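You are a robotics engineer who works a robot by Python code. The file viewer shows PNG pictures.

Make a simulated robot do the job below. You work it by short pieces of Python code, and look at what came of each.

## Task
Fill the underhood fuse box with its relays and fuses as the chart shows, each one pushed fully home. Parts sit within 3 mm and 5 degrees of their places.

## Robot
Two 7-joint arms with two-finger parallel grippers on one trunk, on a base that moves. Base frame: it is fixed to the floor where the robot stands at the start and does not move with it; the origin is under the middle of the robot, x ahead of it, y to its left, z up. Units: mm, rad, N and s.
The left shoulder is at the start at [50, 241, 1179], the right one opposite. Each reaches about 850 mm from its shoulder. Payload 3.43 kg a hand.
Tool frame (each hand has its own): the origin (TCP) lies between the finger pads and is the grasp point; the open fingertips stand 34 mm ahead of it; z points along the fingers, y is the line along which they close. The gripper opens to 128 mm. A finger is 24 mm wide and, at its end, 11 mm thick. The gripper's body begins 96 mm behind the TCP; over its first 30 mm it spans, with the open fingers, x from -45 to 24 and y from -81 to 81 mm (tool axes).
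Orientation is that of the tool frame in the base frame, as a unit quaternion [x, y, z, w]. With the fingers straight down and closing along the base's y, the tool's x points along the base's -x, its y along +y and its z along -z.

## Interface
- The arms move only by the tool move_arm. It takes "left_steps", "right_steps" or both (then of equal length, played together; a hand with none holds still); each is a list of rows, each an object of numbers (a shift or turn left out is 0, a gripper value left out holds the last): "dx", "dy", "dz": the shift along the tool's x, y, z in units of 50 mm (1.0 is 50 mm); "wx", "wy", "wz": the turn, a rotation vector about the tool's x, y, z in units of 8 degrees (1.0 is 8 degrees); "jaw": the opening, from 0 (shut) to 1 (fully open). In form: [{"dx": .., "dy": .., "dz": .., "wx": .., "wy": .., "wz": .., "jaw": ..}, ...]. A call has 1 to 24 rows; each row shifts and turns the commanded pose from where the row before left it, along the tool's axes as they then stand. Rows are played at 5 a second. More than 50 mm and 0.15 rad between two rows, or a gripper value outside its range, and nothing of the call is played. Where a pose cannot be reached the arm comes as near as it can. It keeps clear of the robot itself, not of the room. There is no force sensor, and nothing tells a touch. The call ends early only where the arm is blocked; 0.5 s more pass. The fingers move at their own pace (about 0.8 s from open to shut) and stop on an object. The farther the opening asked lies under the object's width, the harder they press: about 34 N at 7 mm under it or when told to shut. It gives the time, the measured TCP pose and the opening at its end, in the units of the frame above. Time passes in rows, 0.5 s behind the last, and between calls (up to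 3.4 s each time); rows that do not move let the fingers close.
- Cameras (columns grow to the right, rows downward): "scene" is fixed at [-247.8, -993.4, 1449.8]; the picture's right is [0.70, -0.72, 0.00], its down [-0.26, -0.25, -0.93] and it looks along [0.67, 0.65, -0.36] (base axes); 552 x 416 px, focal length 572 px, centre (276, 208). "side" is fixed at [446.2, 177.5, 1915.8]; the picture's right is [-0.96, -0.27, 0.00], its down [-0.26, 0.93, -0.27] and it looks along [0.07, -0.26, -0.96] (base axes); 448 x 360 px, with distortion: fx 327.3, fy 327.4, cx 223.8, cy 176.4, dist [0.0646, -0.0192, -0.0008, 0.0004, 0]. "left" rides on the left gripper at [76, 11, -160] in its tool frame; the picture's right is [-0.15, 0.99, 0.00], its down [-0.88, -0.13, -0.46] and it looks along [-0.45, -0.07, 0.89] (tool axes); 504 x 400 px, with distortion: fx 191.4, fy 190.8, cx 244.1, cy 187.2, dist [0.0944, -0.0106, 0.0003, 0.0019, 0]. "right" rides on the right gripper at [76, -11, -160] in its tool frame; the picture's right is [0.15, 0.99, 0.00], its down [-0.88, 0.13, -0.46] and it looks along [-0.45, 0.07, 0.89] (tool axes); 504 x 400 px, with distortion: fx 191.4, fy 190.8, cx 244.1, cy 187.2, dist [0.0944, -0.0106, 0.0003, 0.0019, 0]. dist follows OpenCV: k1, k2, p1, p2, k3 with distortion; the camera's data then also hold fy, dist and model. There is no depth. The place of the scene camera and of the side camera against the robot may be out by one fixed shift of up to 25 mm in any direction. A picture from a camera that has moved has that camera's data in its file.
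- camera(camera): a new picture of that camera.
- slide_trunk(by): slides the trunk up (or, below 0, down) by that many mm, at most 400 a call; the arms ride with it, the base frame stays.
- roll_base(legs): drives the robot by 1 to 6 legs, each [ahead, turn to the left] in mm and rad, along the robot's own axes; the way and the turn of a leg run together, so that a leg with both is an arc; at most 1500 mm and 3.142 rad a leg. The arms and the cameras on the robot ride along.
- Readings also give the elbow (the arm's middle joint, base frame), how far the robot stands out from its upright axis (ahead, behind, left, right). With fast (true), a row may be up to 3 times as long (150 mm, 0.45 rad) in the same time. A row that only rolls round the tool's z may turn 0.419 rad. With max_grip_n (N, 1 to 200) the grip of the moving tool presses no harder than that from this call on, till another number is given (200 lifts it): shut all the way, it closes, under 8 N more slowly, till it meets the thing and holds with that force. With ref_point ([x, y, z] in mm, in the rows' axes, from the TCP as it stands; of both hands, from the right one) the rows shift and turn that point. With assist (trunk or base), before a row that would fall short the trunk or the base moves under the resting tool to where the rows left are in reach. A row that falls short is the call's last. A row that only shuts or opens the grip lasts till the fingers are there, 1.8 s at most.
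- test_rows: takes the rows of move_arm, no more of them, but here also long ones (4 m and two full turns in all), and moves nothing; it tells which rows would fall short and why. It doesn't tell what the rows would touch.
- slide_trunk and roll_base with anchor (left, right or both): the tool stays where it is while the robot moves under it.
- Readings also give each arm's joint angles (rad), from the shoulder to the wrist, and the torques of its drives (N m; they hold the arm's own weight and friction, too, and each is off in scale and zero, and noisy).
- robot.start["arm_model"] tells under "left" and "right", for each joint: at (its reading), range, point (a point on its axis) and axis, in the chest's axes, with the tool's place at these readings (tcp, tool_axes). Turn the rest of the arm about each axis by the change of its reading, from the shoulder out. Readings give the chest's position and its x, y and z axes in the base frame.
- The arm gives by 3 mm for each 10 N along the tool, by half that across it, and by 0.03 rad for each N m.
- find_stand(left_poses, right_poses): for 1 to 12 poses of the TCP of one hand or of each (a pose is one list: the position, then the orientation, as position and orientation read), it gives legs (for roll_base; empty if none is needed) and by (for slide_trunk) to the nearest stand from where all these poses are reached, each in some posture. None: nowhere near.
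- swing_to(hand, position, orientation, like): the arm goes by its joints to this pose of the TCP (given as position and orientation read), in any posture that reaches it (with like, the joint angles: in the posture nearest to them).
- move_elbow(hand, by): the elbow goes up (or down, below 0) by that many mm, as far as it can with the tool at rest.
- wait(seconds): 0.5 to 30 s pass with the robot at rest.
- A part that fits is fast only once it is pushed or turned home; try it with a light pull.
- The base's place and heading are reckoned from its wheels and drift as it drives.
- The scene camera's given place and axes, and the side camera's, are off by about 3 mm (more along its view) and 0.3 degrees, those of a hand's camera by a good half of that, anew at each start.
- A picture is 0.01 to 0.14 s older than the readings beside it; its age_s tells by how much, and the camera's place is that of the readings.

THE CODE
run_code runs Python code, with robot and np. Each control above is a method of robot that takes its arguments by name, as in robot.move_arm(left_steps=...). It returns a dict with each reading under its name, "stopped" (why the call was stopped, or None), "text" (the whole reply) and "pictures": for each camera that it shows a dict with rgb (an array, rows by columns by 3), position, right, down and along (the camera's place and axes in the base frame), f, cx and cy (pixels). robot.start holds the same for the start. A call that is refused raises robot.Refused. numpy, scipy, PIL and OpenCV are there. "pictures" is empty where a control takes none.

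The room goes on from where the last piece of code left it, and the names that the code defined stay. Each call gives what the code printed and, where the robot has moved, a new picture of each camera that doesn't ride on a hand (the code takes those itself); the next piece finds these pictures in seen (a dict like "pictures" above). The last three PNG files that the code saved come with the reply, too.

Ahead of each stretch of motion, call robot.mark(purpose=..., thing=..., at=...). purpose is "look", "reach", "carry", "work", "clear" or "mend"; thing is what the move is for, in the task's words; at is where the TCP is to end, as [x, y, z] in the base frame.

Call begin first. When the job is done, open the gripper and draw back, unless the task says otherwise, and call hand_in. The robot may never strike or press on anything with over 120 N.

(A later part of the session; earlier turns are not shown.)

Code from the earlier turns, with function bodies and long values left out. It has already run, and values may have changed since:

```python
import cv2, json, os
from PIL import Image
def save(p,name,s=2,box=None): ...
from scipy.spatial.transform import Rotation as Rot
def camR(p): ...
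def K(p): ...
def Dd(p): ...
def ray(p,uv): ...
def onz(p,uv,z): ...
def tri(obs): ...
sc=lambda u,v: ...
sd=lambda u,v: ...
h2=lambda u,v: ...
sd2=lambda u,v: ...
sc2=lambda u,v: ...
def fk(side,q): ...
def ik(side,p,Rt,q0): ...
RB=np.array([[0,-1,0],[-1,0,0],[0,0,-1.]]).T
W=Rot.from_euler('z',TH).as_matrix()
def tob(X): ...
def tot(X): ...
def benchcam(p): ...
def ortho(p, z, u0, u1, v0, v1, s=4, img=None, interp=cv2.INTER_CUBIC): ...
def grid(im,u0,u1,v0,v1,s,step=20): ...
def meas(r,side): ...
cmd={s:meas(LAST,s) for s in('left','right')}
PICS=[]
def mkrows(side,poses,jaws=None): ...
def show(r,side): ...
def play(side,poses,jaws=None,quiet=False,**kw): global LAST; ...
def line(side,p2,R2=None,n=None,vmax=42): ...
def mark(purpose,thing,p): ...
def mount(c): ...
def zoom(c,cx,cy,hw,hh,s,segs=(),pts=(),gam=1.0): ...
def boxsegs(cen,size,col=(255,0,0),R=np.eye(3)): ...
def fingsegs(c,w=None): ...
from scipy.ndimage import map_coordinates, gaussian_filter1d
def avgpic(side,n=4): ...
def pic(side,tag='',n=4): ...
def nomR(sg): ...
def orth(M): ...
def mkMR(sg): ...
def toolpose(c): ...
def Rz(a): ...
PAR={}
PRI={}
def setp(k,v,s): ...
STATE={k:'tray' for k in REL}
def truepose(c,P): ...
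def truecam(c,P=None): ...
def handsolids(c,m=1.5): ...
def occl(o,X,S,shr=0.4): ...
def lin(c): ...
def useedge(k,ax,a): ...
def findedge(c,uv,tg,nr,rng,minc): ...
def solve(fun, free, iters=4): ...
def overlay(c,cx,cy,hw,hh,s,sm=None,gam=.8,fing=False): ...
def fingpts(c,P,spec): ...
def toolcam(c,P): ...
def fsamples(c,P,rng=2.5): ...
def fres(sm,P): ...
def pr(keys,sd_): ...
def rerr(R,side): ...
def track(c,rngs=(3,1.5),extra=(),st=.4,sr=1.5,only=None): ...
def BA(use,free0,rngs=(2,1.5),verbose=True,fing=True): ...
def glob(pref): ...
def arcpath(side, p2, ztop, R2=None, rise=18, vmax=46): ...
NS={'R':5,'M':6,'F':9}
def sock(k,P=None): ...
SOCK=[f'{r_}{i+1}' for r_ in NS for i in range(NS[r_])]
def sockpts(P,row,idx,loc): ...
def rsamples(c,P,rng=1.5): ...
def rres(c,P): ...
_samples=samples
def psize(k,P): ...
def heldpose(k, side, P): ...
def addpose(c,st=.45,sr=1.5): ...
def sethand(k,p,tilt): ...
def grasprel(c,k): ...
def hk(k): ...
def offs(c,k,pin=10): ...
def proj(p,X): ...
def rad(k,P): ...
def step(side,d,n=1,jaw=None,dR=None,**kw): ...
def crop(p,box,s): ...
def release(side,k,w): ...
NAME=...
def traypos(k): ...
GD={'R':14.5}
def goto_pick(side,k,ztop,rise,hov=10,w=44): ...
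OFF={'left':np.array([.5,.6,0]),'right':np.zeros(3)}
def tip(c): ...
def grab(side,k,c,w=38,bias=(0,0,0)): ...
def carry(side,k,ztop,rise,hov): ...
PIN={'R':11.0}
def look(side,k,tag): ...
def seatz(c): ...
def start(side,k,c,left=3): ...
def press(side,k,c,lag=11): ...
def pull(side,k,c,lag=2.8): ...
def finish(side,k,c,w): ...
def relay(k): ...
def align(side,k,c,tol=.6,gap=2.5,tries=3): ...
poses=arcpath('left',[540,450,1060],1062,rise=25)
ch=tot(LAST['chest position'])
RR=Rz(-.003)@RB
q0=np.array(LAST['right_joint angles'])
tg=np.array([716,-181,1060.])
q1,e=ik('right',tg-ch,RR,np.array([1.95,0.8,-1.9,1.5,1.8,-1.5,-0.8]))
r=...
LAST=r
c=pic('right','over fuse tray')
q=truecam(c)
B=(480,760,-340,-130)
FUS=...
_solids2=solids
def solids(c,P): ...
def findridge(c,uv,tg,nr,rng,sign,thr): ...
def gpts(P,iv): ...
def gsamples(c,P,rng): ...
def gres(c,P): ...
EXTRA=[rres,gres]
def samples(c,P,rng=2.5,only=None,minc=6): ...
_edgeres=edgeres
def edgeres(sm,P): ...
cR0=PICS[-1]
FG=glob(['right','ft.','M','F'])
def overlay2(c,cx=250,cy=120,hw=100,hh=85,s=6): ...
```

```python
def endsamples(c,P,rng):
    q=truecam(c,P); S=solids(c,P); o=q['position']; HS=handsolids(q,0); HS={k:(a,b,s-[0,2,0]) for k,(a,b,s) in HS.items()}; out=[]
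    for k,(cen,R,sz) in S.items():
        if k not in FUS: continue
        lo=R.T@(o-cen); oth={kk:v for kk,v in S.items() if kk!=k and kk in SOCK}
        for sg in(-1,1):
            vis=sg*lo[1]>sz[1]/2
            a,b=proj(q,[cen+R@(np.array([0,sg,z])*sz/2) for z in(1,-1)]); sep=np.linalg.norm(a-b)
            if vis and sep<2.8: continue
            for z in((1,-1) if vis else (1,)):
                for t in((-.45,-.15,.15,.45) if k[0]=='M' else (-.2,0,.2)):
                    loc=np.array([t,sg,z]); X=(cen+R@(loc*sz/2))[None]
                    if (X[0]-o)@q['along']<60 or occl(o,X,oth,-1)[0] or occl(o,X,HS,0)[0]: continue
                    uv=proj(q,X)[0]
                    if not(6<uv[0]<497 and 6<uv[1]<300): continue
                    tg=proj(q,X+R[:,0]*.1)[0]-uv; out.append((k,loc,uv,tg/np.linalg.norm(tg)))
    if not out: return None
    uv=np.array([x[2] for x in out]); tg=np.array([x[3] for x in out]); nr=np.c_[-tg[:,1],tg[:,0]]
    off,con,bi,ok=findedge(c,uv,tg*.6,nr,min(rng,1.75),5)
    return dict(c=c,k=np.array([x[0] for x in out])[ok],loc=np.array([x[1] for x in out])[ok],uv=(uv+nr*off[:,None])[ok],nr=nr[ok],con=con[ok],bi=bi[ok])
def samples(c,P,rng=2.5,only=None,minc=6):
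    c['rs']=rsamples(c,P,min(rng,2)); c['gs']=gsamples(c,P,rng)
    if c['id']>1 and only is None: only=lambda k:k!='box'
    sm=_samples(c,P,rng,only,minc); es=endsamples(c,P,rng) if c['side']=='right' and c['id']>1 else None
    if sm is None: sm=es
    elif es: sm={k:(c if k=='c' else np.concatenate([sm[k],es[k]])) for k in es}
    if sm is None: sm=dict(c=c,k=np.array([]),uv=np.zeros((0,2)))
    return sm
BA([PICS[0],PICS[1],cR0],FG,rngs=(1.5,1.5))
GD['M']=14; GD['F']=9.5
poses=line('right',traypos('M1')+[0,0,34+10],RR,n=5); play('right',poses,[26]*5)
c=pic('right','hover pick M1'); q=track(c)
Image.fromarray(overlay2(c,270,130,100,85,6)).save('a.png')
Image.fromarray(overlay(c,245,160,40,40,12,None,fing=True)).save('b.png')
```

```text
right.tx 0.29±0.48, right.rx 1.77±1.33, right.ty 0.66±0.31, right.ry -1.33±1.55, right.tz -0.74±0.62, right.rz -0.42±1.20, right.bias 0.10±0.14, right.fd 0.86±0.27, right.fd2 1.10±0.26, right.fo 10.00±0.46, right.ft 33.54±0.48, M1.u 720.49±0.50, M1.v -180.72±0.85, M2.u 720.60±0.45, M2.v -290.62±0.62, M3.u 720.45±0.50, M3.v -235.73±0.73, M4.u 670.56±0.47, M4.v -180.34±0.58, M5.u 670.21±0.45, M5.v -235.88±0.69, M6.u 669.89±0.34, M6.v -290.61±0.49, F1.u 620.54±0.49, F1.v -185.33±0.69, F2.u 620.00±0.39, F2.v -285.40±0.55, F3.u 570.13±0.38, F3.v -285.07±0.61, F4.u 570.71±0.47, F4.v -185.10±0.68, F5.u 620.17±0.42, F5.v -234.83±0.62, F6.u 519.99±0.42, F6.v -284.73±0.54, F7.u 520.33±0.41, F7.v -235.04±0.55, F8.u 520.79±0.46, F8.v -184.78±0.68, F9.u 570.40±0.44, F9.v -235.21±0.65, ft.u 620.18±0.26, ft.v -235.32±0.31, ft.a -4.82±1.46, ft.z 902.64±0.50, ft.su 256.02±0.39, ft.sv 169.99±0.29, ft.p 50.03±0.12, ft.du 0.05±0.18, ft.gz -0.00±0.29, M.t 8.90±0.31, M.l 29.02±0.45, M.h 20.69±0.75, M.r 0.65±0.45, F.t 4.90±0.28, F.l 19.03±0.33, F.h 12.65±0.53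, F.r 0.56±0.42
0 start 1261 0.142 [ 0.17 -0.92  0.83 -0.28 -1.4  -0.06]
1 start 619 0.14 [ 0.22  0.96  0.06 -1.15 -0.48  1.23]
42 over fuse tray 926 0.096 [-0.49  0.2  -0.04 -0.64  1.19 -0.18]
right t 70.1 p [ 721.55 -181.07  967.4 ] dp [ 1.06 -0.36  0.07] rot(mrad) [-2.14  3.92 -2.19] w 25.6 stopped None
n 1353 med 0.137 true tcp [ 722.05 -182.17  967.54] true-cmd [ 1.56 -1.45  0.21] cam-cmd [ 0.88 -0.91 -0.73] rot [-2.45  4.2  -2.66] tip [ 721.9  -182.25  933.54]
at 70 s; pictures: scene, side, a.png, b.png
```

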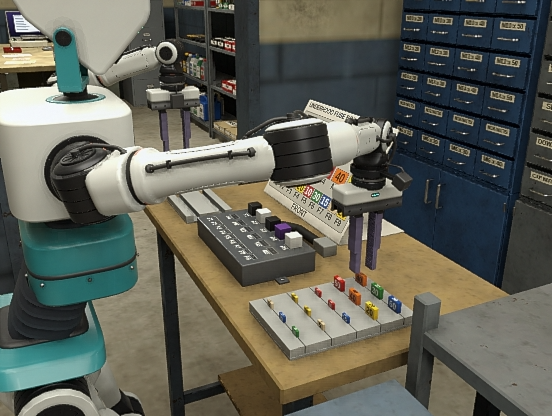

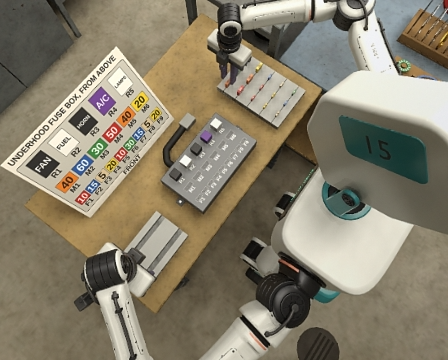

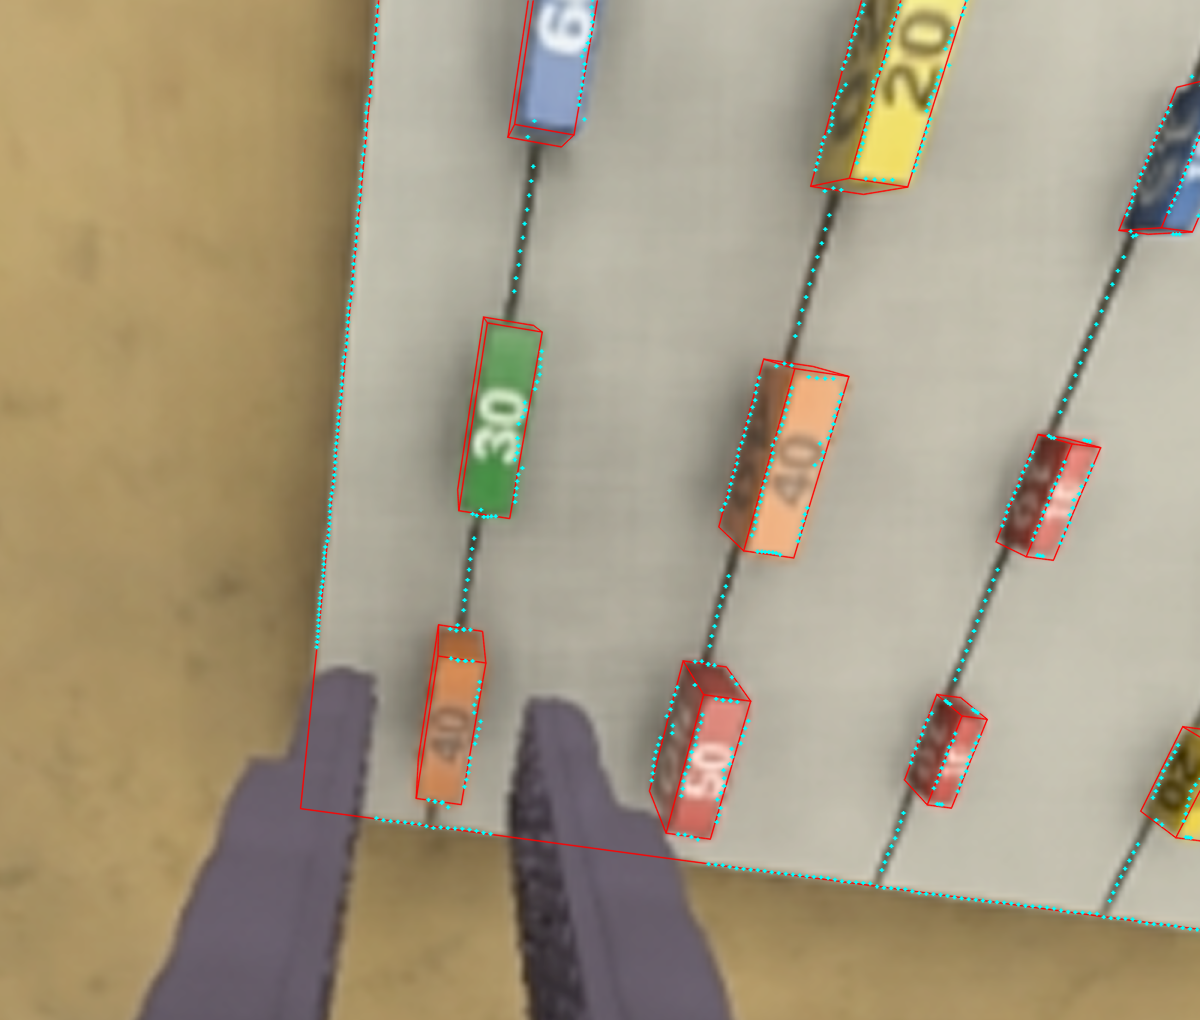

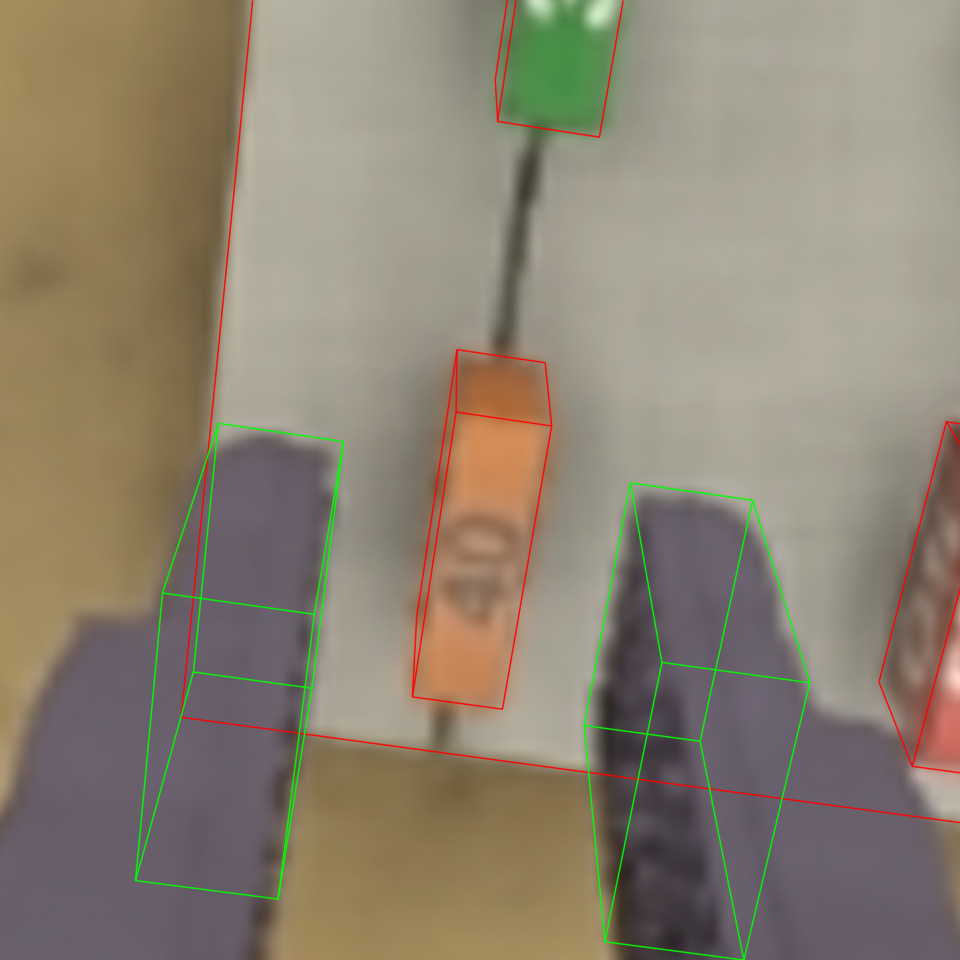

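```python
def BA(use,free0,rngs=(1.5,),verbose=True):
    for rng in rngs:
        for p in use: p['sm']=samples(p,PAR,rng); p['fs']=fsamples(p,PAR,1.5) if (p['w']>(24 if p['side']=='right' else 35)) else None
        free=list(free0)+sum([addpose(p) for p in use],[])
        def each(p,P): return np.concatenate([edgeres(p['sm'],P)]+([fres(p['fs'],P)] if p['fs'] else [])+[f(p,P) for f in EXTRA])
        for it in range(3):
            rs=[each(p,PAR) for p in use]; ix=np.cumsum([0]+[len(x) for x in rs]); r0=np.concatenate(rs); J=np.zeros((len(r0),len(free)))
            for j,k in enumerate(free):
                P=dict(PAR); P[k]+=.02
                for i,p in enumerate(use):
                    if k[0]=='p' and k[1].isdigit() and not k.startswith(f"p{p['id']}."): continue
                    if k.startswith(('left','right')) and not k.startswith(p['side']): continue
                    J[ix[i]:ix[i+1],j]=(each(p,P)-rs[i])/.02
            w=1/(1+(r0/.4)**2); pm=np.array([PRI[k][0]-PAR[k] for k in free]); ps=np.array([PRI[k][1] for k in free])
            H=J.T@(J*w[:,None])+np.diag(1/ps**2); dx=np.linalg.solve(H,-J.T@(w*r0)+pm/ps**2)
            for k,d in zip(free,dx): PAR[k]+=d
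    sd_=dict(zip(free,np.sqrt(np.diag(np.linalg.inv(H)))))
    if verbose:
        pr(free0,sd_)
        for p in use: rr=each(p,PAR); print(p['id'],p['tag'],len(rr),round(float(np.median(np.abs(rr))),3),np.array([PAR[f"p{p['id']}.{a}"] for a in('tx','ty','tz','rx','ry','rz')]))
    return sd_
def track(c,rngs=(2.5,1.5),extra=(),st=.45,sr=1.5,only=None):
    free=addpose(c,st,sr)+list(extra)
    for rng in rngs:
        sm=samples(c,PAR,rng,only); f=lambda P:np.concatenate([edgeres(sm,P)]+[g(c,P) for g in EXTRA]); sd_=solve(f,free,3)
    c['sm']=sm; q=truecam(c); rr=f(PAR)
    print('  n',len(rr),'med',round(float(np.median(np.abs(rr))),3),'true tcp',q['tcp'],'true-cmd',q['tcp']-c['cmd'][0],'rot',rerr(q['R'],c['side']),'sd',np.array([sd_[k] for k in free[0:6:2]]))
    if extra: print('  ',end=''); pr(extra,sd_)
    return q
cR1=c
BA([PICS[1],cR0,cR1],FG,rngs=(1.5,1.5))
print(tip(c)-traypos('M1'))
```

```text
right.tx -0.20±0.33, right.rx 0.47±1.18, right.ty 0.26±0.26, right.ry -1.86±1.29, right.tz 1.13±0.62, right.rz -1.74±1.20, right.bias 0.15±0.12, right.fd 0.40±0.14, right.fd2 0.43±0.22, right.fo 9.73±0.34, right.ft 33.64±0.47, M1.u 720.38±0.44, M1.v -180.12±0.43, M2.u 720.84±0.38, M2.v -289.77±0.39, M3.u 720.27±0.42, M3.v -234.63±0.47, M4.u 670.58±0.36, M4.v -179.80±0.43, M5.u 670.50±0.32, M5.v -234.98±0.41, M6.u 670.30±0.34, M6.v -289.64±0.35, F1.u 620.64±0.38, F1.v -184.86±0.55, F2.u 620.32±0.37, F2.v -284.37±0.39, F3.u 570.47±0.44, F3.v -284.40±0.40, F4.u 570.80±0.44, F4.v -184.64±0.48, F5.u 620.42±0.36, F5.v -234.36±0.47, F6.u 520.45±0.53, F6.v -284.15±0.40, F7.u 520.67±0.51, F7.v -234.44±0.41, F8.u 520.87±0.53, F8.v -184.43±0.49, F9.u 570.58±0.43, F9.v -234.69±0.42, ft.u 620.50±0.34, ft.v -234.63±0.29, ft.a -2.58±1.53, ft.z 901.19±0.88, ft.su 255.33±0.64, ft.sv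 169.32±0.43, ft.p 49.91±0.14, ft.du 0.07±0.16, ft.gz -0.03±0.27, M.t 8.76±0.24, M.l 28.72±0.28, M.h 21.34±0.56, M.r 0.74±0.42, F.t 5.13±0.24, F.l 18.98±0.22, F.h 12.31±0.31, F.r 0.63±0.39
1 start 691 0.127 [ 0.11  0.92  0.05 -0.24 -0.06  0.66]
42 over fuse tray 1219 0.092 [-0.52  0.43 -0.52 -0.03  0.57  0.36]
43 hover pick M1 1603 0.102 [ 0.51 -0.18  0.67 -0.06  0.11 -0.28]
[ 1.38 -1.75 10.73]
at 70 s; pictures: none, as the robot has not moved
```

```python
def grab(side,k,c,w=20,bias=(0,0,0)):
    d=traypos(k)-[0,0,GD[k[0]]]-tip(c)+np.array(bias); p,R=cmd[side]
    poses=line(side,p+d,n=3); poses.append(poses[-1])
    r=play(side,poses,[w,w,w,0])
    c=pic(side,'closed '+k); PRI[k+'.v']=(PAR[k+'.v'],.3); track(c,extra=[k+'.v']); g=grasprel(c,k); print('in hand',g); sethand(k,*g); return c
c=grab('right','M1',c)
s_=avgpic('scene')
Image.fromarray(np.hstack([overlay2(c,245,160,30,30,10),zoom(c,245,160,30,30,10)])).save('a.png')
save(s_,'b.png',10,(325,235,405,320))
```

```text
right t 71.8 p [ 721.6  -178.92  942.1 ] dp [ 2.49  0.04 -0.5 ] rot(mrad) [-2.14  3.92 -2.19] w 8.0 stopped None
  n 1472 med 0.107 true tcp [ 720.03 -179.15  942.25] true-cmd [ 0.92 -0.18 -0.35] rot [-1.8   2.71 -1.83] sd [0.06 0.1  0.15]
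  M1.v -180.17±0.23
in hand (array([ 0.97, -0.43, 30.39]), np.float64(-1.8039196829321775))
at 72 s; pictures: scene, side, a.png, b.png
```

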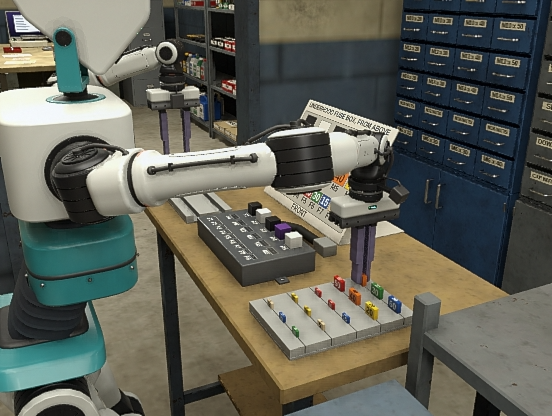

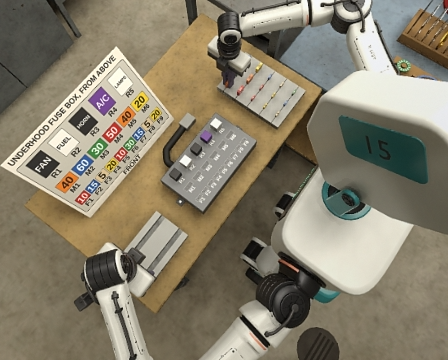

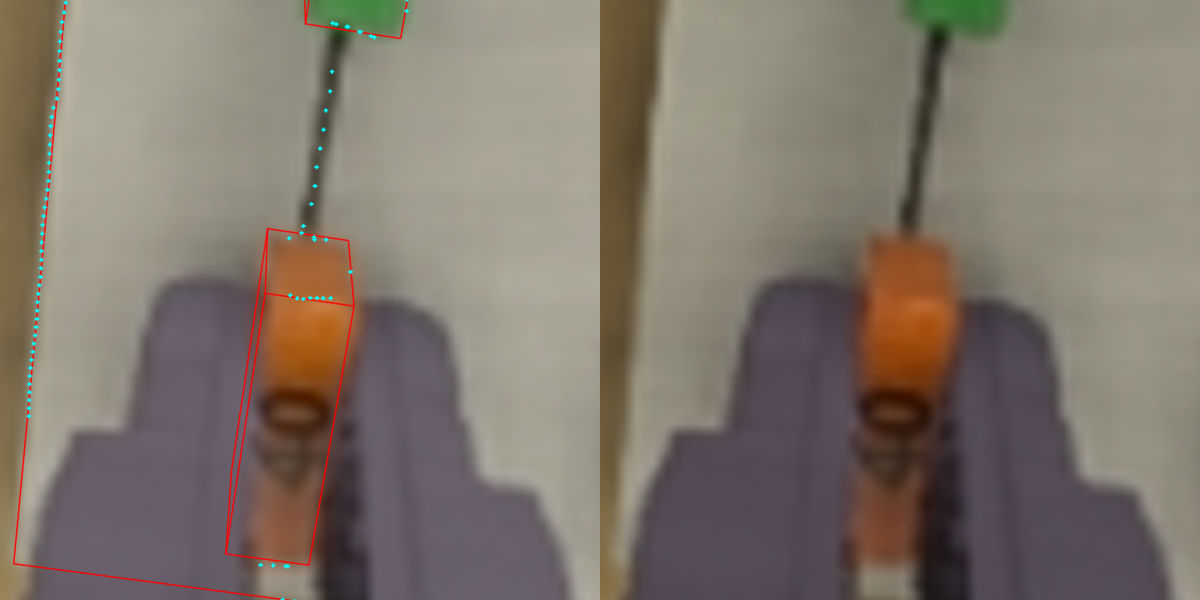

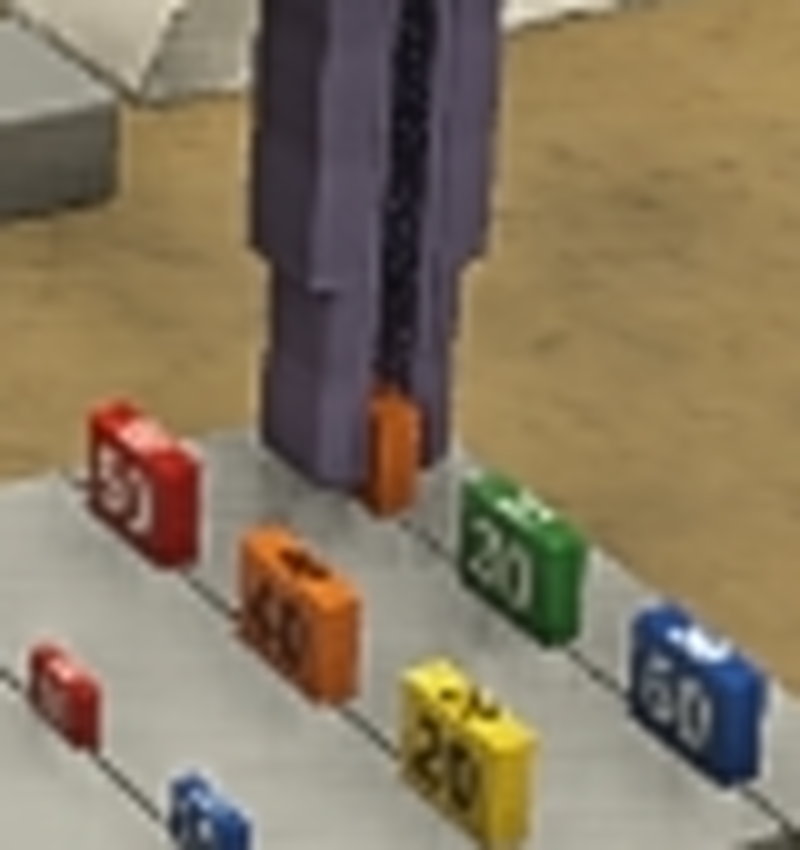

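```python
PIN['M']=12.7; PIN['F']=6.5
OFF['right']=np.array([.7,0,0])
c=carry('right','M1',1026,24,24)
s_=avgpic('scene')
Image.fromarray(overlay2(c,270,110,110,95,5)).save('a.png')
save(s_,'b.png',10,(200,170,290,250))
Image.fromarray(zoom(c,245,150,40,40,12)).save('c.png')
```

```text
right t 74.8 p [601.73 196.54 994.3 ] dp [-0.23  3.08  0.6 ] rot(mrad) [-0.5   2.79 -1.05] w 8.1 stopped None
  n 510 med 0.228 true tcp [602.36 194.57 994.18] true-cmd [0.4  1.11 0.48] rot [-1.89  1.93 -1.83] sd [0.13 0.12 0.23]
  M1.hx 0.75±0.23, M1.hy 0.00±0.15, M1.hz 30.33±0.24, M1.ht -0.08±7.85
M1 base-socket [-0.38  1.24 24.55] pins-socket [-0.4   1.23 14.55] rot [-1.8   1.94  2.54]
at 75 s; pictures: scene, side, a.png, b.png, c.png
```

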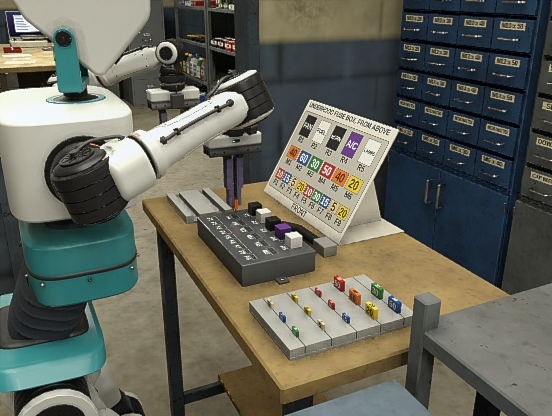

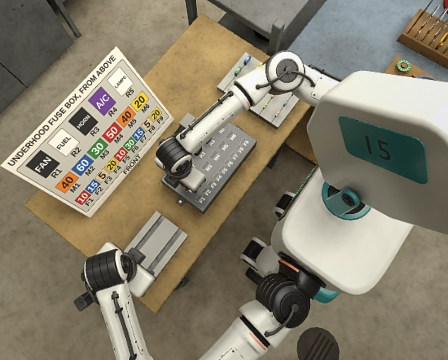

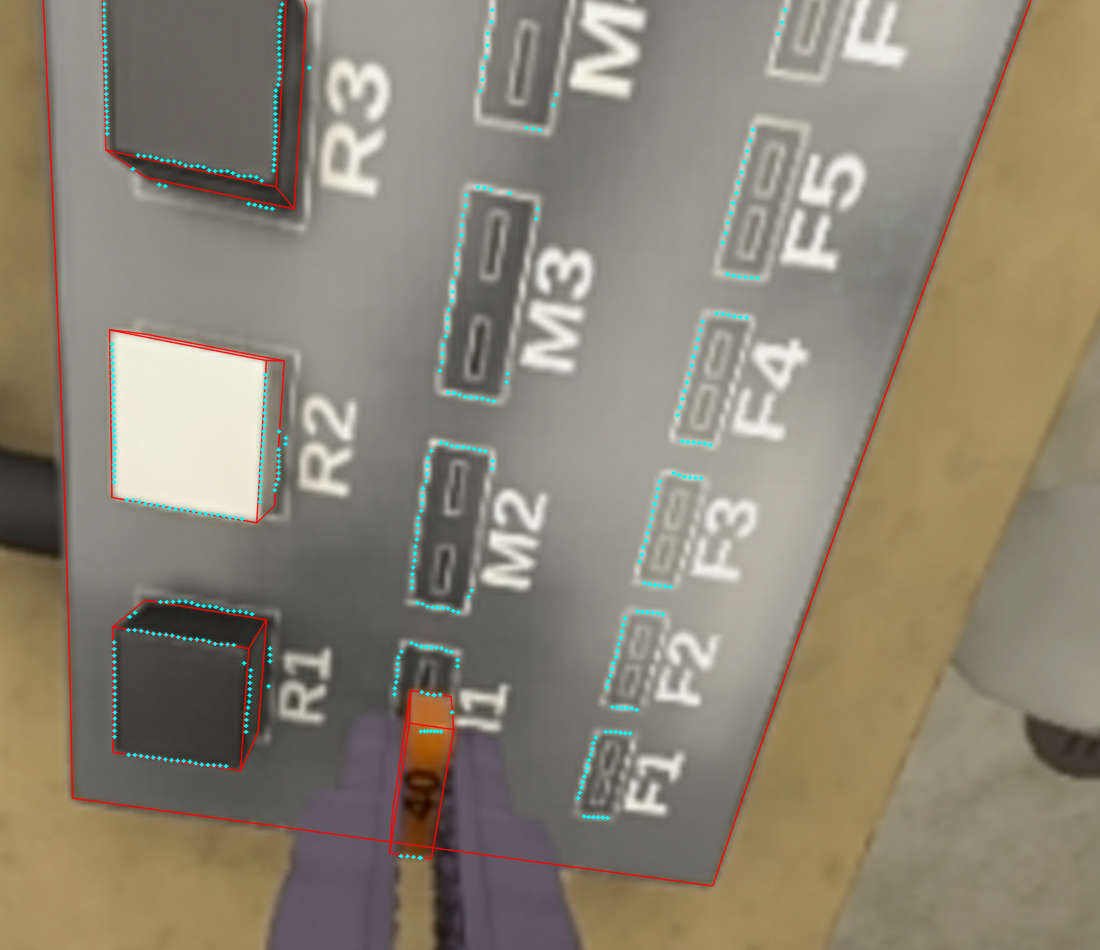

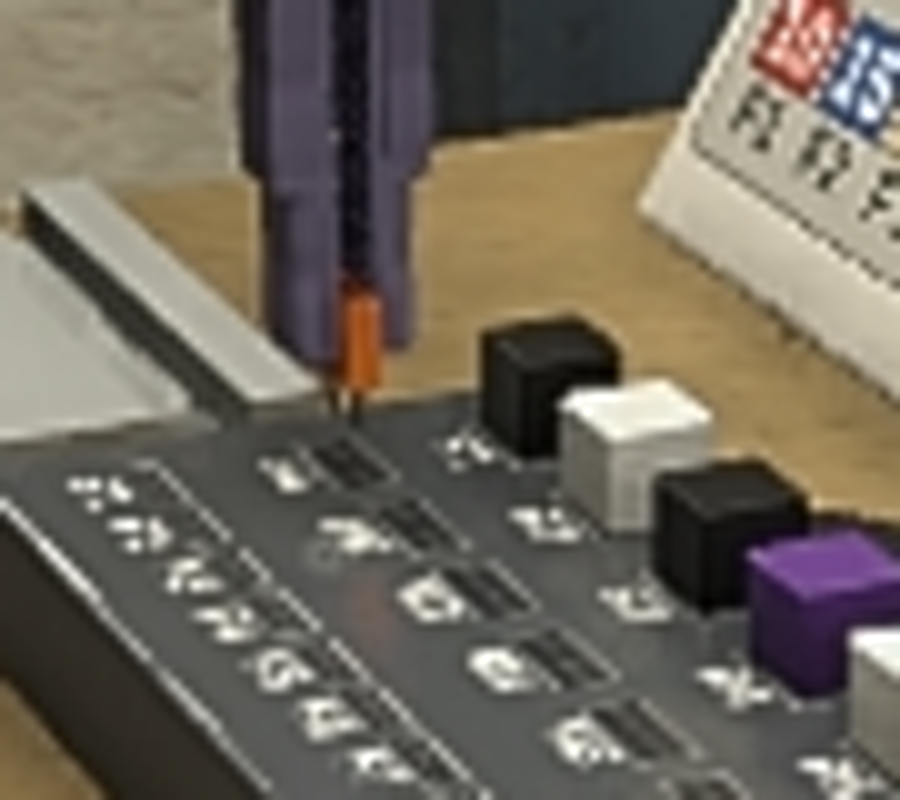

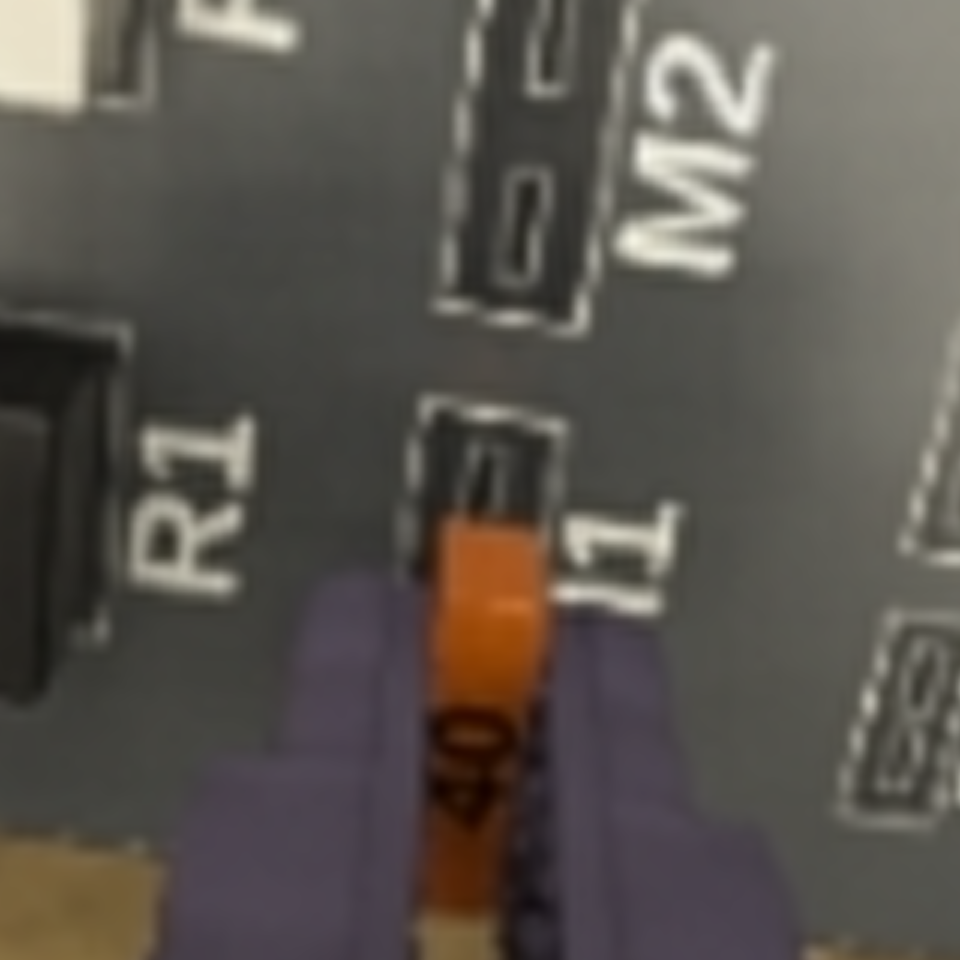

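```python
def samples(c,P,rng=2.5,only=None,minc=6):
    c['rs']=rsamples(c,P,min(rng,2)); c['gs']=gsamples(c,P,rng)
    if c['id']>1 and only is None: only=lambda k:k!='box' and c['state'].get(k)!='box'
    sm=_samples(c,P,rng,only,minc); es=endsamples(c,P,rng) if c['side']=='right' and c['id']>1 else None
    if es:
        m=np.array([c['state'][k]!='box' for k in es['k']],bool); es={k:(v if k=='c' else v[m]) for k,v in es.items()}
    if sm is None: sm=es
    elif es: sm={k:(c if k=='c' else np.concatenate([sm[k],es[k]])) for k in es}
    if sm is None: sm=dict(c=c,k=np.array([]),uv=np.zeros((0,2)))
    return sm
for p in PICS: print(p['id'],p['tag'],end='; ')
cM1=c
boxp=[p for p in PICS if p['tag'] in('hover R5','low R5','hover R4','hover R3','hover R2','hover R1','hover M1')]
PRI['box.z']=(928.8,.5)
BA([PICS[1],cR0,cR1,PICS[44]]+boxp,glob(['right','ft.','sR','sM','sF'])+['box.u','box.v','box.a','box.z','M.t','M.l','M.h','M1.v']+hk('M1'),rngs=(1.5,1.5))
def boxortho(c,du0,du1,dv0,dv1,s):
    q=truecam(c); us=du1-(np.arange(int(round((du1-du0)*s)))+.5)/s; vs=dv1-(np.arange(int(round((dv1-dv0)*s)))+.5)/s
    V,U=np.meshgrid(vs,us); X=np.c_[U.ravel(),V.ravel(),np.zeros(U.size)]@Rz(PAR['box.a']/1000).T+[PAR['box.u'],PAR['box.v'],PAR['box.z']]
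    uv=proj(q,X); S={k:(a,b,sz+3) for k,(a,b,sz) in solids(c,PAR).items() if k in SOCK}
    ok=(uv[:,0]>3)&(uv[:,0]<500)&(uv[:,1]>3)&(uv[:,1]<300)&~occl(q['position'],X,S,0)&~occl(q['position'],X,handsolids(q,3),0)
    m=uv.astype(np.float32).reshape(*U.shape,2)
    res=np.linalg.norm(np.gradient(m,axis=0),axis=2)*np.linalg.norm(np.gradient(m,axis=1),axis=2)*s*s
    return cv2.remap(lin(c).mean(2),m[...,0],m[...,1],cv2.INTER_CUBIC),ok.reshape(U.shape),res
def meansock(row,pics,hu,hv,s=20):
    acc=0;wt=0
    for p in pics:
        for i in range(1,NS[row]+1):
            du=PAR[f's{row}.du']; dv=PAR[f's{row}.dv']+((NS[row]+1)/2-i)*PAR[f's{row}.p']
            im,ok,res=boxortho(p,du-hu,du+hu,dv-hv,dv+hv,s)
            if ok.all(): w=res.mean()**2; acc=acc+w*(im-im.mean())/im.std(); wt+=w
    return acc/wt
out=[]
for row in'MF':
  for pics in([cM1],boxp[:-1]):
    a=meansock(row,pics,10,20); b=np.clip(128+55*a,0,255).astype(np.uint8); b=cv2.cvtColor(b,cv2.COLOR_GRAY2RGB); b[199:201,::6]=(255,0,0); b[::6,399:401]=(255,0,0); out.append(b)
    h=8.5 if row=='M' else 4.7
    from scipy.signal import find_peaks
    pu=a[:,[int(400+20*x) for x in np.r_[np.arange(-h-1.5,-h+1.6,.5),np.arange(h-1.5,h+1.6,.5)]]].mean(1); pv=a[185:215].mean(0)
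    print(row,'u peaks',10-(find_peaks(pu,prominence=.1)[0]+.5)/20,'u dips',10-(find_peaks(-pu,prominence=.1)[0]+.5)/20,'v peaks',20-(find_peaks(pv,prominence=.1)[0]+.5)/20)
Image.fromarray(np.vstack([np.hstack(out[:2]),np.hstack(out[2:])])).save('a.png')
offs(cM1,'M1',12.7)
```

```text
0 start; 1 start; 2 hover R5 pick; 3 at R5 pick; 4 closed R5; 5 hover R5; 6 low R5; 7 in R5; 8 in R5 b; 9 in R5 c; 10 in R5 d; 11 pull R5; 12 hover pick R4; 13 closed R4; 14 hover R4; 15 align R4; 16 started R4; 17 pressed R4; 18 pulled R4; 19 hover pick R3; 20 closed R3; 21 hover R3; 22 align R3; 23 started R3; 24 pressed R3; 25 pulled R3; 26 hover pick R2; 27 closed R2; 28 hover R2; 29 align R2; 30 align R2; 31 align R2; 32 started R2; 33 pressed R2; 34 pulled R2; 35 hover pick R1; 36 closed R1; 37 hover R1; 38 align R1; 39 started R1; 40 pressed R1; 41 pulled R1; 42 over fuse tray; 43 hover pick M1; 44 closed M1; 45 hover M1; right.tx 0.13±0.27, right.rx 1.41±0.96, right.ty 0.50±0.20, right.ry -1.53±1.03, right.tz 0.34±0.43, right.rz -1.30±0.76, right.bias 0.15±0.08, right.fd 0.62±0.13, right.fd2 0.64±0.20, right.fo 10.05±0.30, right.ft 33.69±0.46, sR.du 52.16±0.34, sR.p 52.11±0.07, sR.su 31.83±0.21, sR.sv 31.69±0.09, sR.dv 0.05±0.17, sM.du -0.12±0.34, sM.p 43.11±0.06, sM.su 13.66±0.14, sM.sv 33.71±0.11, sM.dv 0.06±0.17, sF.du -48.37±0.57, sF.p 29.06±0.04, sF.su 10.07±0.95, sF.sv 22.74±0.10, sF.dv 0.05±0.17, ft.u 620.56±0.08, ft.v -234.64±0.08, ft.a -3.15±0.68, ft.z 901.81±0.51, ft.su 255.38±0.15, ft.sv 169.40±0.14, ft.p 49.92±0.07, ft.du 0.04±0.15, ft.gz -0.05±0.26, box.u 601.84±0.30, box.v 84.33±0.20, box.a -4.20±0.87, box.z 929.45±0.25, M.t 8.73±0.09, M.l 28.79±0.13, M.h 21.49±0.22, M1.v -180.17±0.19, M1.hx 0.82±0.24, M1.hy 0.00±0.15, M1.hz 30.35±0.25, M1.ht -0.47±7.87
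1 start 691 0.116 [ 0.22  1.11  0.09 -0.09 -0.69  0.95]
42 over fuse tray 1215 0.092 [-0.51  0.72 -0.45  0.43  0.74  0.29]
43 hover pick M1 1602 0.101 [ 0.59  0.14  0.7   0.23  0.33 -0.23]
44 closed M1 1473 0.098 [-0.52  0.98 -0.57 -0.46 -0.64 -0.33]
5 hover R5 501 0.081 [-0.83 -0.34 -0.15  0.02 -0.08 -1.41]
6 low R5 500 0.091 [-0.24 -0.51 -0.24  0.89  0.17 -0.  ]
14 hover R4 520 0.083 [-0.9   0.32 -0.89  1.24  0.3  -0.71]
21 hover R3 495 0.085 [-0.42  0.23  0.21  0.17 -1.09 -1.43]
28 hover R2 344 0.105 [ 0.12 -0.14  0.36  0.13 -0.69 -1.35]
37 hover R1 545 0.082 [-0.65 -0.65 -0.55  0.72  1.26  1.78]
45 hover M1 277 0.112 [-0.1  -0.98  0.96 -1.81  0.41  1.21]
M u peaks [ 6.88  1.47 -1.38 -6.88] u dips [ 8.68  3.53  0.07 -3.22 -8.12] v peaks [ 17.07  13.53   8.47   3.48  -0.23  -3.52  -6.68 -13.58 -16.62]
M u peaks [ 6.92  1.53 -1.43 -6.88] u dips [ 4.22  0.03 -4.12 -7.93] v peaks [ 16.93  13.43   3.62  -3.68 -13.33 -16.92]
F u peaks [ 5.12  1.68 -1.18 -4.57 -7.62] u dips [ 3.33  0.22 -2.82 -5.78] v peaks [ 17.73  11.43   8.22   1.23  -1.23  -7.98 -11.27 -17.58]
F u peaks [ 5.12  1.53 -1.32 -7.82] u dips [ 7.53  2.97  0.07 -2.82] v peaks [ 17.68  11.43   7.97   1.32  -1.27  -7.88 -11.43 -17.62]
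M1 base-socket [-0.4   1.43 23.37] pins-socket [-0.43  1.42 10.67] rot [-0.96  2.36  2.14]
at 75 s; pictures: a.png
```

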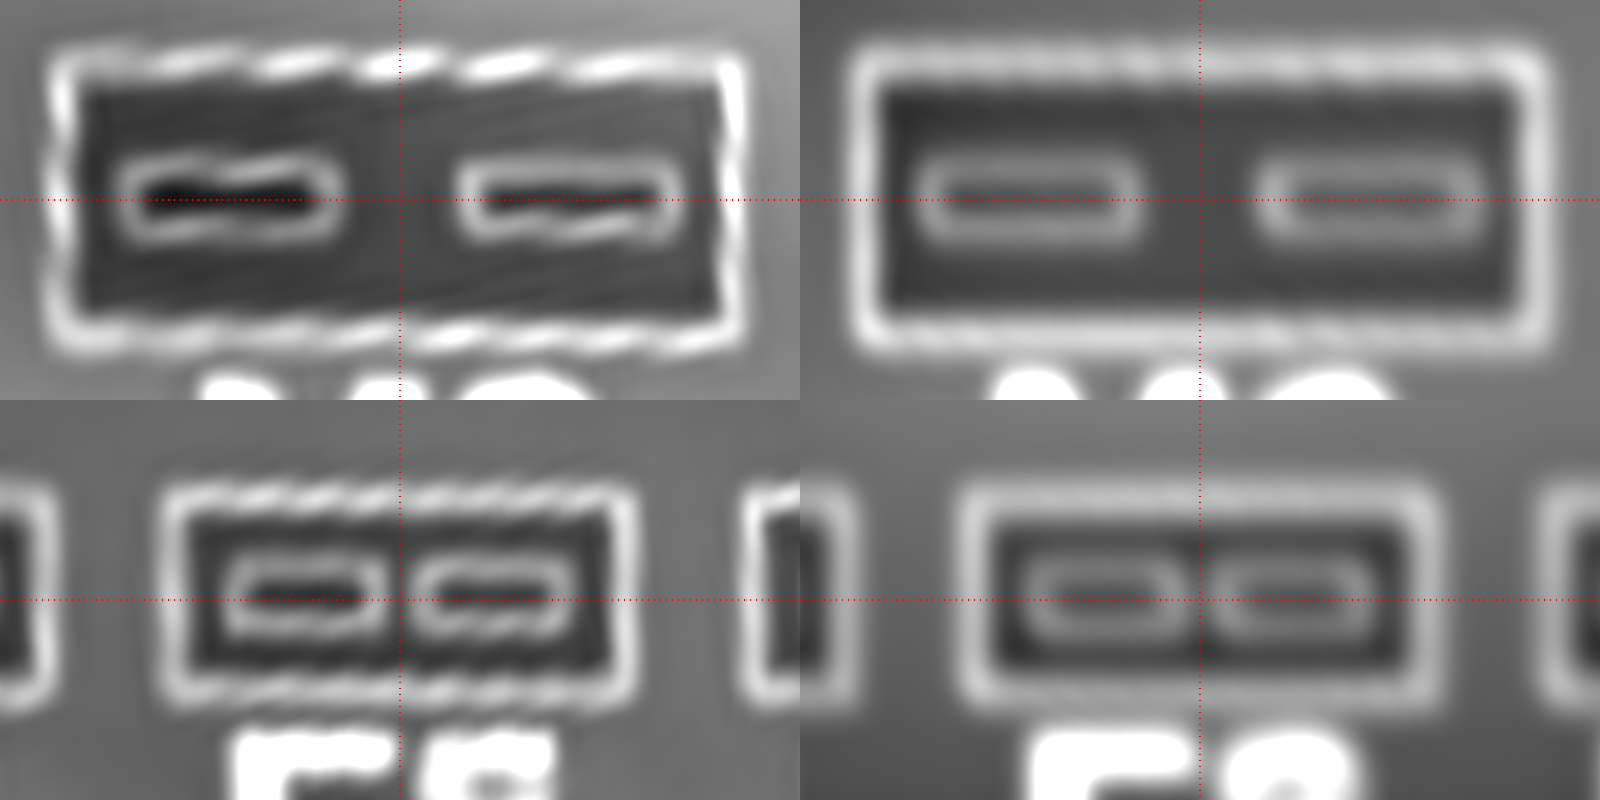

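```python
setp('sF.su',9.75,.05); PAR['sF.du']+=.16
from scipy.ndimage import gaussian_filter
LS=4
def lbox(k):
    row,i=k[0],int(k[1]); du=PAR[f's{row}.du']-PAR[f's{row}.su']/2-7.8; dv=PAR[f's{row}.dv']+((NS[row]+1)/2-i)*PAR[f's{row}.p']
    return round(du*4)/4,round(dv*4)/4,7,13
def hp(im,ok):
    w=ok.astype(float); a=gaussian_filter(im*w,.6*LS)/(gaussian_filter(w,.6*LS)+1e-6); b=gaussian_filter(im*w,2.2*LS)/(gaussian_filter(w,2.2*LS)+1e-6); return (a-b)*w
LT={}
def buildlabels(pics):
    for k in SOCK:
        du,dv,hu,hv=lbox(k); acc=0;wt=0
        for p in pics:
            im,ok,res=boxortho(p,du-hu,du+hu,dv-hv,dv+hv,LS)
            if ok.all() and res.mean()>.35:
                h=hp(im,ok); w=res.mean()**1.5; acc=acc+w*h/h.std(); wt+=w
        if wt: LT[k]=(acc/wt,(du,dv,hu,hv))
buildlabels(boxp); print(list(LT))
def bpt(P,d): return np.c_[d,np.zeros(len(d))]@Rz(P['box.a']/1000).T+[P['box.u'],P['box.v'],P['box.z']]
from scipy.ndimage import shift as ndshift, binary_erosion
def lsamples(c):
    q=truecam(c); D=[];UV=[]
    if q['position'][2]>1260 or c['id']<2: return None
    for k,(T,(du,dv,hu,hv)) in LT.items():
        X=bpt(PAR,np.array([[du,dv]])); uv=proj(q,X)[0]
        if not((X[0]-q['position'])@q['along']>60 and 5<uv[0]<498 and 5<uv[1]<240): continue
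        im,ok,res=boxortho(c,du-hu,du+hu,dv-hv,dv+hv,LS)
        if ok.mean()<.85 or res.mean()<.3: continue
        h=hp(im,ok); m=binary_erosion(ok,iterations=5); s=np.zeros(2); gy,gx=np.gradient(T)
        for it in range(6):
            f=lambda a:ndshift(a,s,order=1,mode='nearest')[m]
            A=np.c_[f(T),-f(gy),-f(gx),np.ones(m.sum())]; x=np.linalg.lstsq(A,h[m],rcond=None)[0]
            if x[0]<=0: break
            s+=np.clip(x[1:3]/x[0],-3,3)
        cc=np.corrcoef(ndshift(T,s,order=1,mode='nearest')[m],h[m])[0,1]
        if cc>.85 and np.abs(s).max()<2.5*LS:
            D.append([du,dv]); UV.append(proj(q,bpt(PAR,np.array([[du-s[0]/LS,dv-s[1]/LS]])))[0])
    return dict(d=np.array(D),uv=np.array(UV)) if D else None
def lres(c,P):
    s=c.get('ls')
    if not s: return np.zeros(0)
    return np.tile((proj(truecam(c,P),bpt(P,s['d']))-s['uv']).ravel(),10)
EXTRA=[rres,gres,lres]
_samples3=samples
def samples(c,P,rng=2.5,only=None,minc=6):
    c['ls']=lsamples(c); return _samples3(c,P,rng,only,minc)
def overlay2(c,cx=250,cy=120,hw=100,hh=85,s=6):
    return overlay(c,cx,cy,hw,hh,s,dict(uv=np.vstack([c[x]['uv'] for x in('sm','rs','gs','ls') if c.get(x)])))
c=cM1; track(c,extra=hk('M1')); print(lres(c,PAR)[:2*len(c['ls']['d'])].reshape(-1,2).T); offs(c,'M1',12.7)
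# direct check of the fuse's centre across the fingers
def heldy(c,k):
    q=toolcam(c,PAR); sz=psize(k,PAR); x=PAR[k+'.hx']+sz[1]/2; out=[]
    ys=np.arange(-9,9.01,.1)
    for z in(PAR[k+'.hz']+sz[2]*f for f in(-.15,.05,.25)):
        uv=proj(q,np.c_[np.full(len(ys),x),ys,np.full(len(ys),z)]).astype(np.float32)
        pr_=cv2.remap(lin(c),uv[None,:,0],uv[None,:,1],cv2.INTER_CUBIC)[0]
        ch=pr_-pr_.mean(1,keepdims=True); ref=ch[80:101].mean(0); a=ch@ref/(ref@ref)
        lo=np.interp(0,[0],[0]); i0=90
        bl,br=a[:15].mean(),a[-15:].mean()
        l=i0
        while l>0 and a[l]>(1+bl)/2: l-=1
        r_=i0
        while r_<len(ys)-1 and a[r_]>(1+br)/2: r_+=1
        out.append(((ys[l]+ys[r_])/2,ys[r_]-ys[l]))
    return np.array(out)
print(heldy(c,'M1').T)
```

```text
['R1', 'R2', 'R3', 'R4', 'M1', 'M2', 'M3', 'M4', 'M5', 'M6', 'F1', 'F2', 'F3', 'F4', 'F5', 'F6', 'F7', 'F8', 'F9']
  n 466 med 0.061 true tcp [601.91 194.44 994.07] true-cmd [-0.05  0.98  0.37] rot [-1.49  2.36 -2.2 ] sd [0.14 0.12 0.26]
  M1.hx 0.79±0.23, M1.hy 0.00±0.15, M1.hz 30.34±0.24, M1.ht 0.10±7.83
[[-0.08 -0.08 -0.05 -0.01  0.01  0.04  0.06  0.07  0.01  0.05]
 [ 0.03 -0.03 -0.14  0.01 -0.05  0.06 -0.    0.02  0.04  0.01]]
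M1 base-socket [-0.37  1.44 23.53] pins-socket [-0.4   1.42 10.83] rot [-1.59  2.36  2.  ]
[[-0.15 -0.15 -0.15]
 [ 9.1   9.1   8.9 ]]
at 75 s; pictures: none, as the robot has not moved
```

```python
setp('M1.hy',-.15,.05)
c,ok=align('right','M1',c,tol=.5)
assert ok
c=start('right','M1',c,left=4)
s_=avgpic('scene')
Image.fromarray(np.hstack([crop(s_,(215,185,265,235),11)[:540],zoom(c,245,140,50,45,6)])).save('a.png')
```

```text
M1 base-socket [-0.21  1.44 23.53] pins-socket [-0.24  1.42 10.83] rot [-1.59  2.36  2.  ]
right t 75.6 p [601.5  193.15 986.9 ] dp [-0.7   1.11  0.53] rot(mrad) [-0.5   2.79 -1.05] w 8.1 stopped None
  n 479 med 0.063 true tcp [602.59 191.8  986.99] true-cmd [ 0.39 -0.24  0.63] rot [-0.7   1.75 -1.59] sd [0.13 0.11 0.24]
  M1.hx 0.83±0.23, M1.hy -0.15±0.05, M1.hz 30.36±0.24, M1.ht -0.23±7.84
M1 base-socket [ 0.49 -1.21 16.44] pins-socket [ 0.47 -1.21  3.74] rot [-0.47  1.75  2.61]
right t 76.0 p [600.97 193.7  983.8 ] dp [-0.76  0.45 -1.33] rot(mrad) [-0.5   2.79 -1.05] w 8.1 stopped None
  n 457 med 0.074 true tcp [601.59 192.53 985.53] true-cmd [-0.14 -0.73  0.4 ] rot [-1.31  1.89 -2.13] sd [0.13 0.11 0.25]
  M1.hx 0.85±0.23, M1.hy -0.15±0.05, M1.hz 30.36±0.24, M1.ht -0.52±7.86
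M1 base-socket [-0.51 -0.53 14.97] pins-socket [-0.54 -0.54  2.27] rot [-0.79  1.89  2.07]
right t 76.7 p [601.26 193.49 986.4 ] dp [-1.   -0.3   1.27] rot(mrad) [-0.5   2.78  0.59] w 8.1 stopped None
  n 460 med 0.062 true tcp [601.89 193.52 986.05] true-cmd [-0.38 -0.27  0.92] rot [-0.63  2.28 -1.4 ] sd [0.13 0.11 0.25]
  M1.hx 0.82±0.23, M1.hy -0.15±0.05, M1.hz 30.35±0.25, M1.ht -0.42±7.86
M1 base-socket [-0.23  0.52 15.49] pins-socket [-0.26  0.52  2.79] rot [-0.21  2.28  2.8 ]
right t 77.6 p [602.75 194.36 976.6 ] dp [0.36 0.83 2.05] rot(mrad) [-1.    5.57 -1.05] w 8.1 stopped None
  n 450 med 0.066 true tcp [602.31 193.11 977.34] true-cmd [-0.08 -0.42  2.78] rot [-0.99  3.77 -2.2 ] sd [0.12 0.1  0.24]
  M1.hx 0.76±0.24, M1.hy -0.15±0.05, M1.hz 30.34±0.25, M1.ht -0.44±7.87
M1 base-socket [0.13 0.16 6.8 ] pins-socket [ 0.09  0.15 -5.9 ] rot [-0.54  3.77  1.99]
at 78 s; pictures: scene, side, a.png
```

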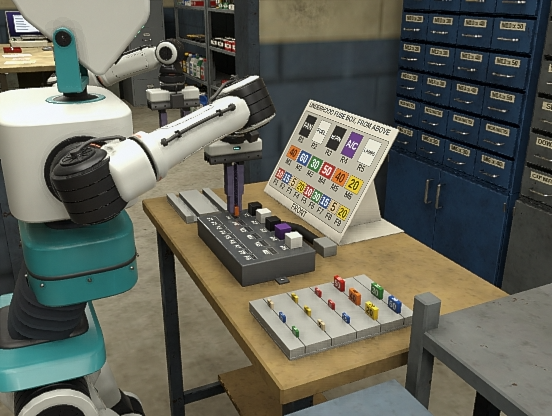

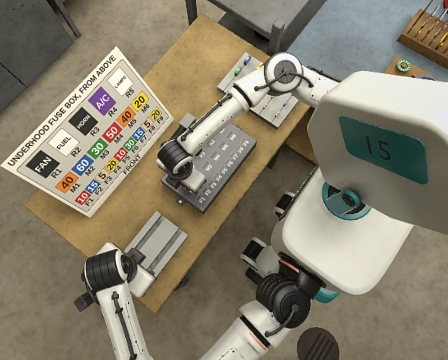

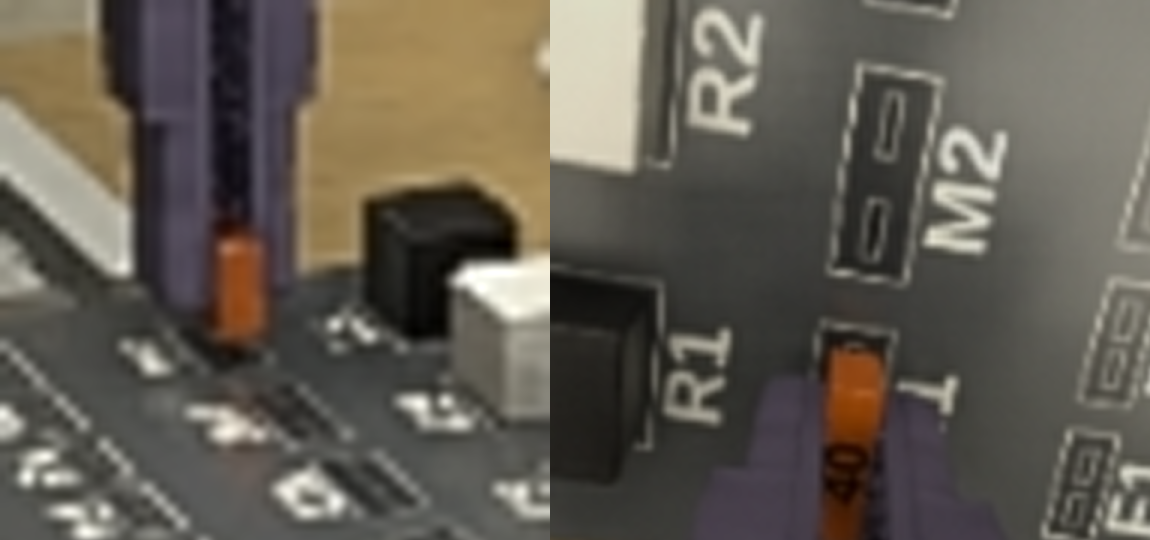

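```python
c=press('right','M1',c,11)
s_=avgpic('scene')
Image.fromarray(np.hstack([crop(s_,(215,185,265,235),11)[:540],overlay2(c,245,140,50,45,6)])).save('a.png')
```

```text
right t 78.5 p [601.64 194.48 970.  ] dp [-0.76  0.95 10.46] rot(mrad) [ 1.14  1.64 -2.19] w 8.1 stopped None
  n 436 med 0.064 true tcp [602.25 193.03 970.22] true-cmd [-0.14 -0.5  10.68] rot [ 0.81  1.7  -3.65] sd [0.11 0.09 0.23]
  M1.hx 0.97±0.26, M1.hy -0.15±0.05, M1.hz 30.39±0.25, M1.ht -2.58±7.87
M1 base-socket [ 0.16 -0.03 -0.37] pins-socket [  0.13   0.01 -13.07] rot [3.4  1.68 0.54]
at 79 s; pictures: scene, side, a.png
```

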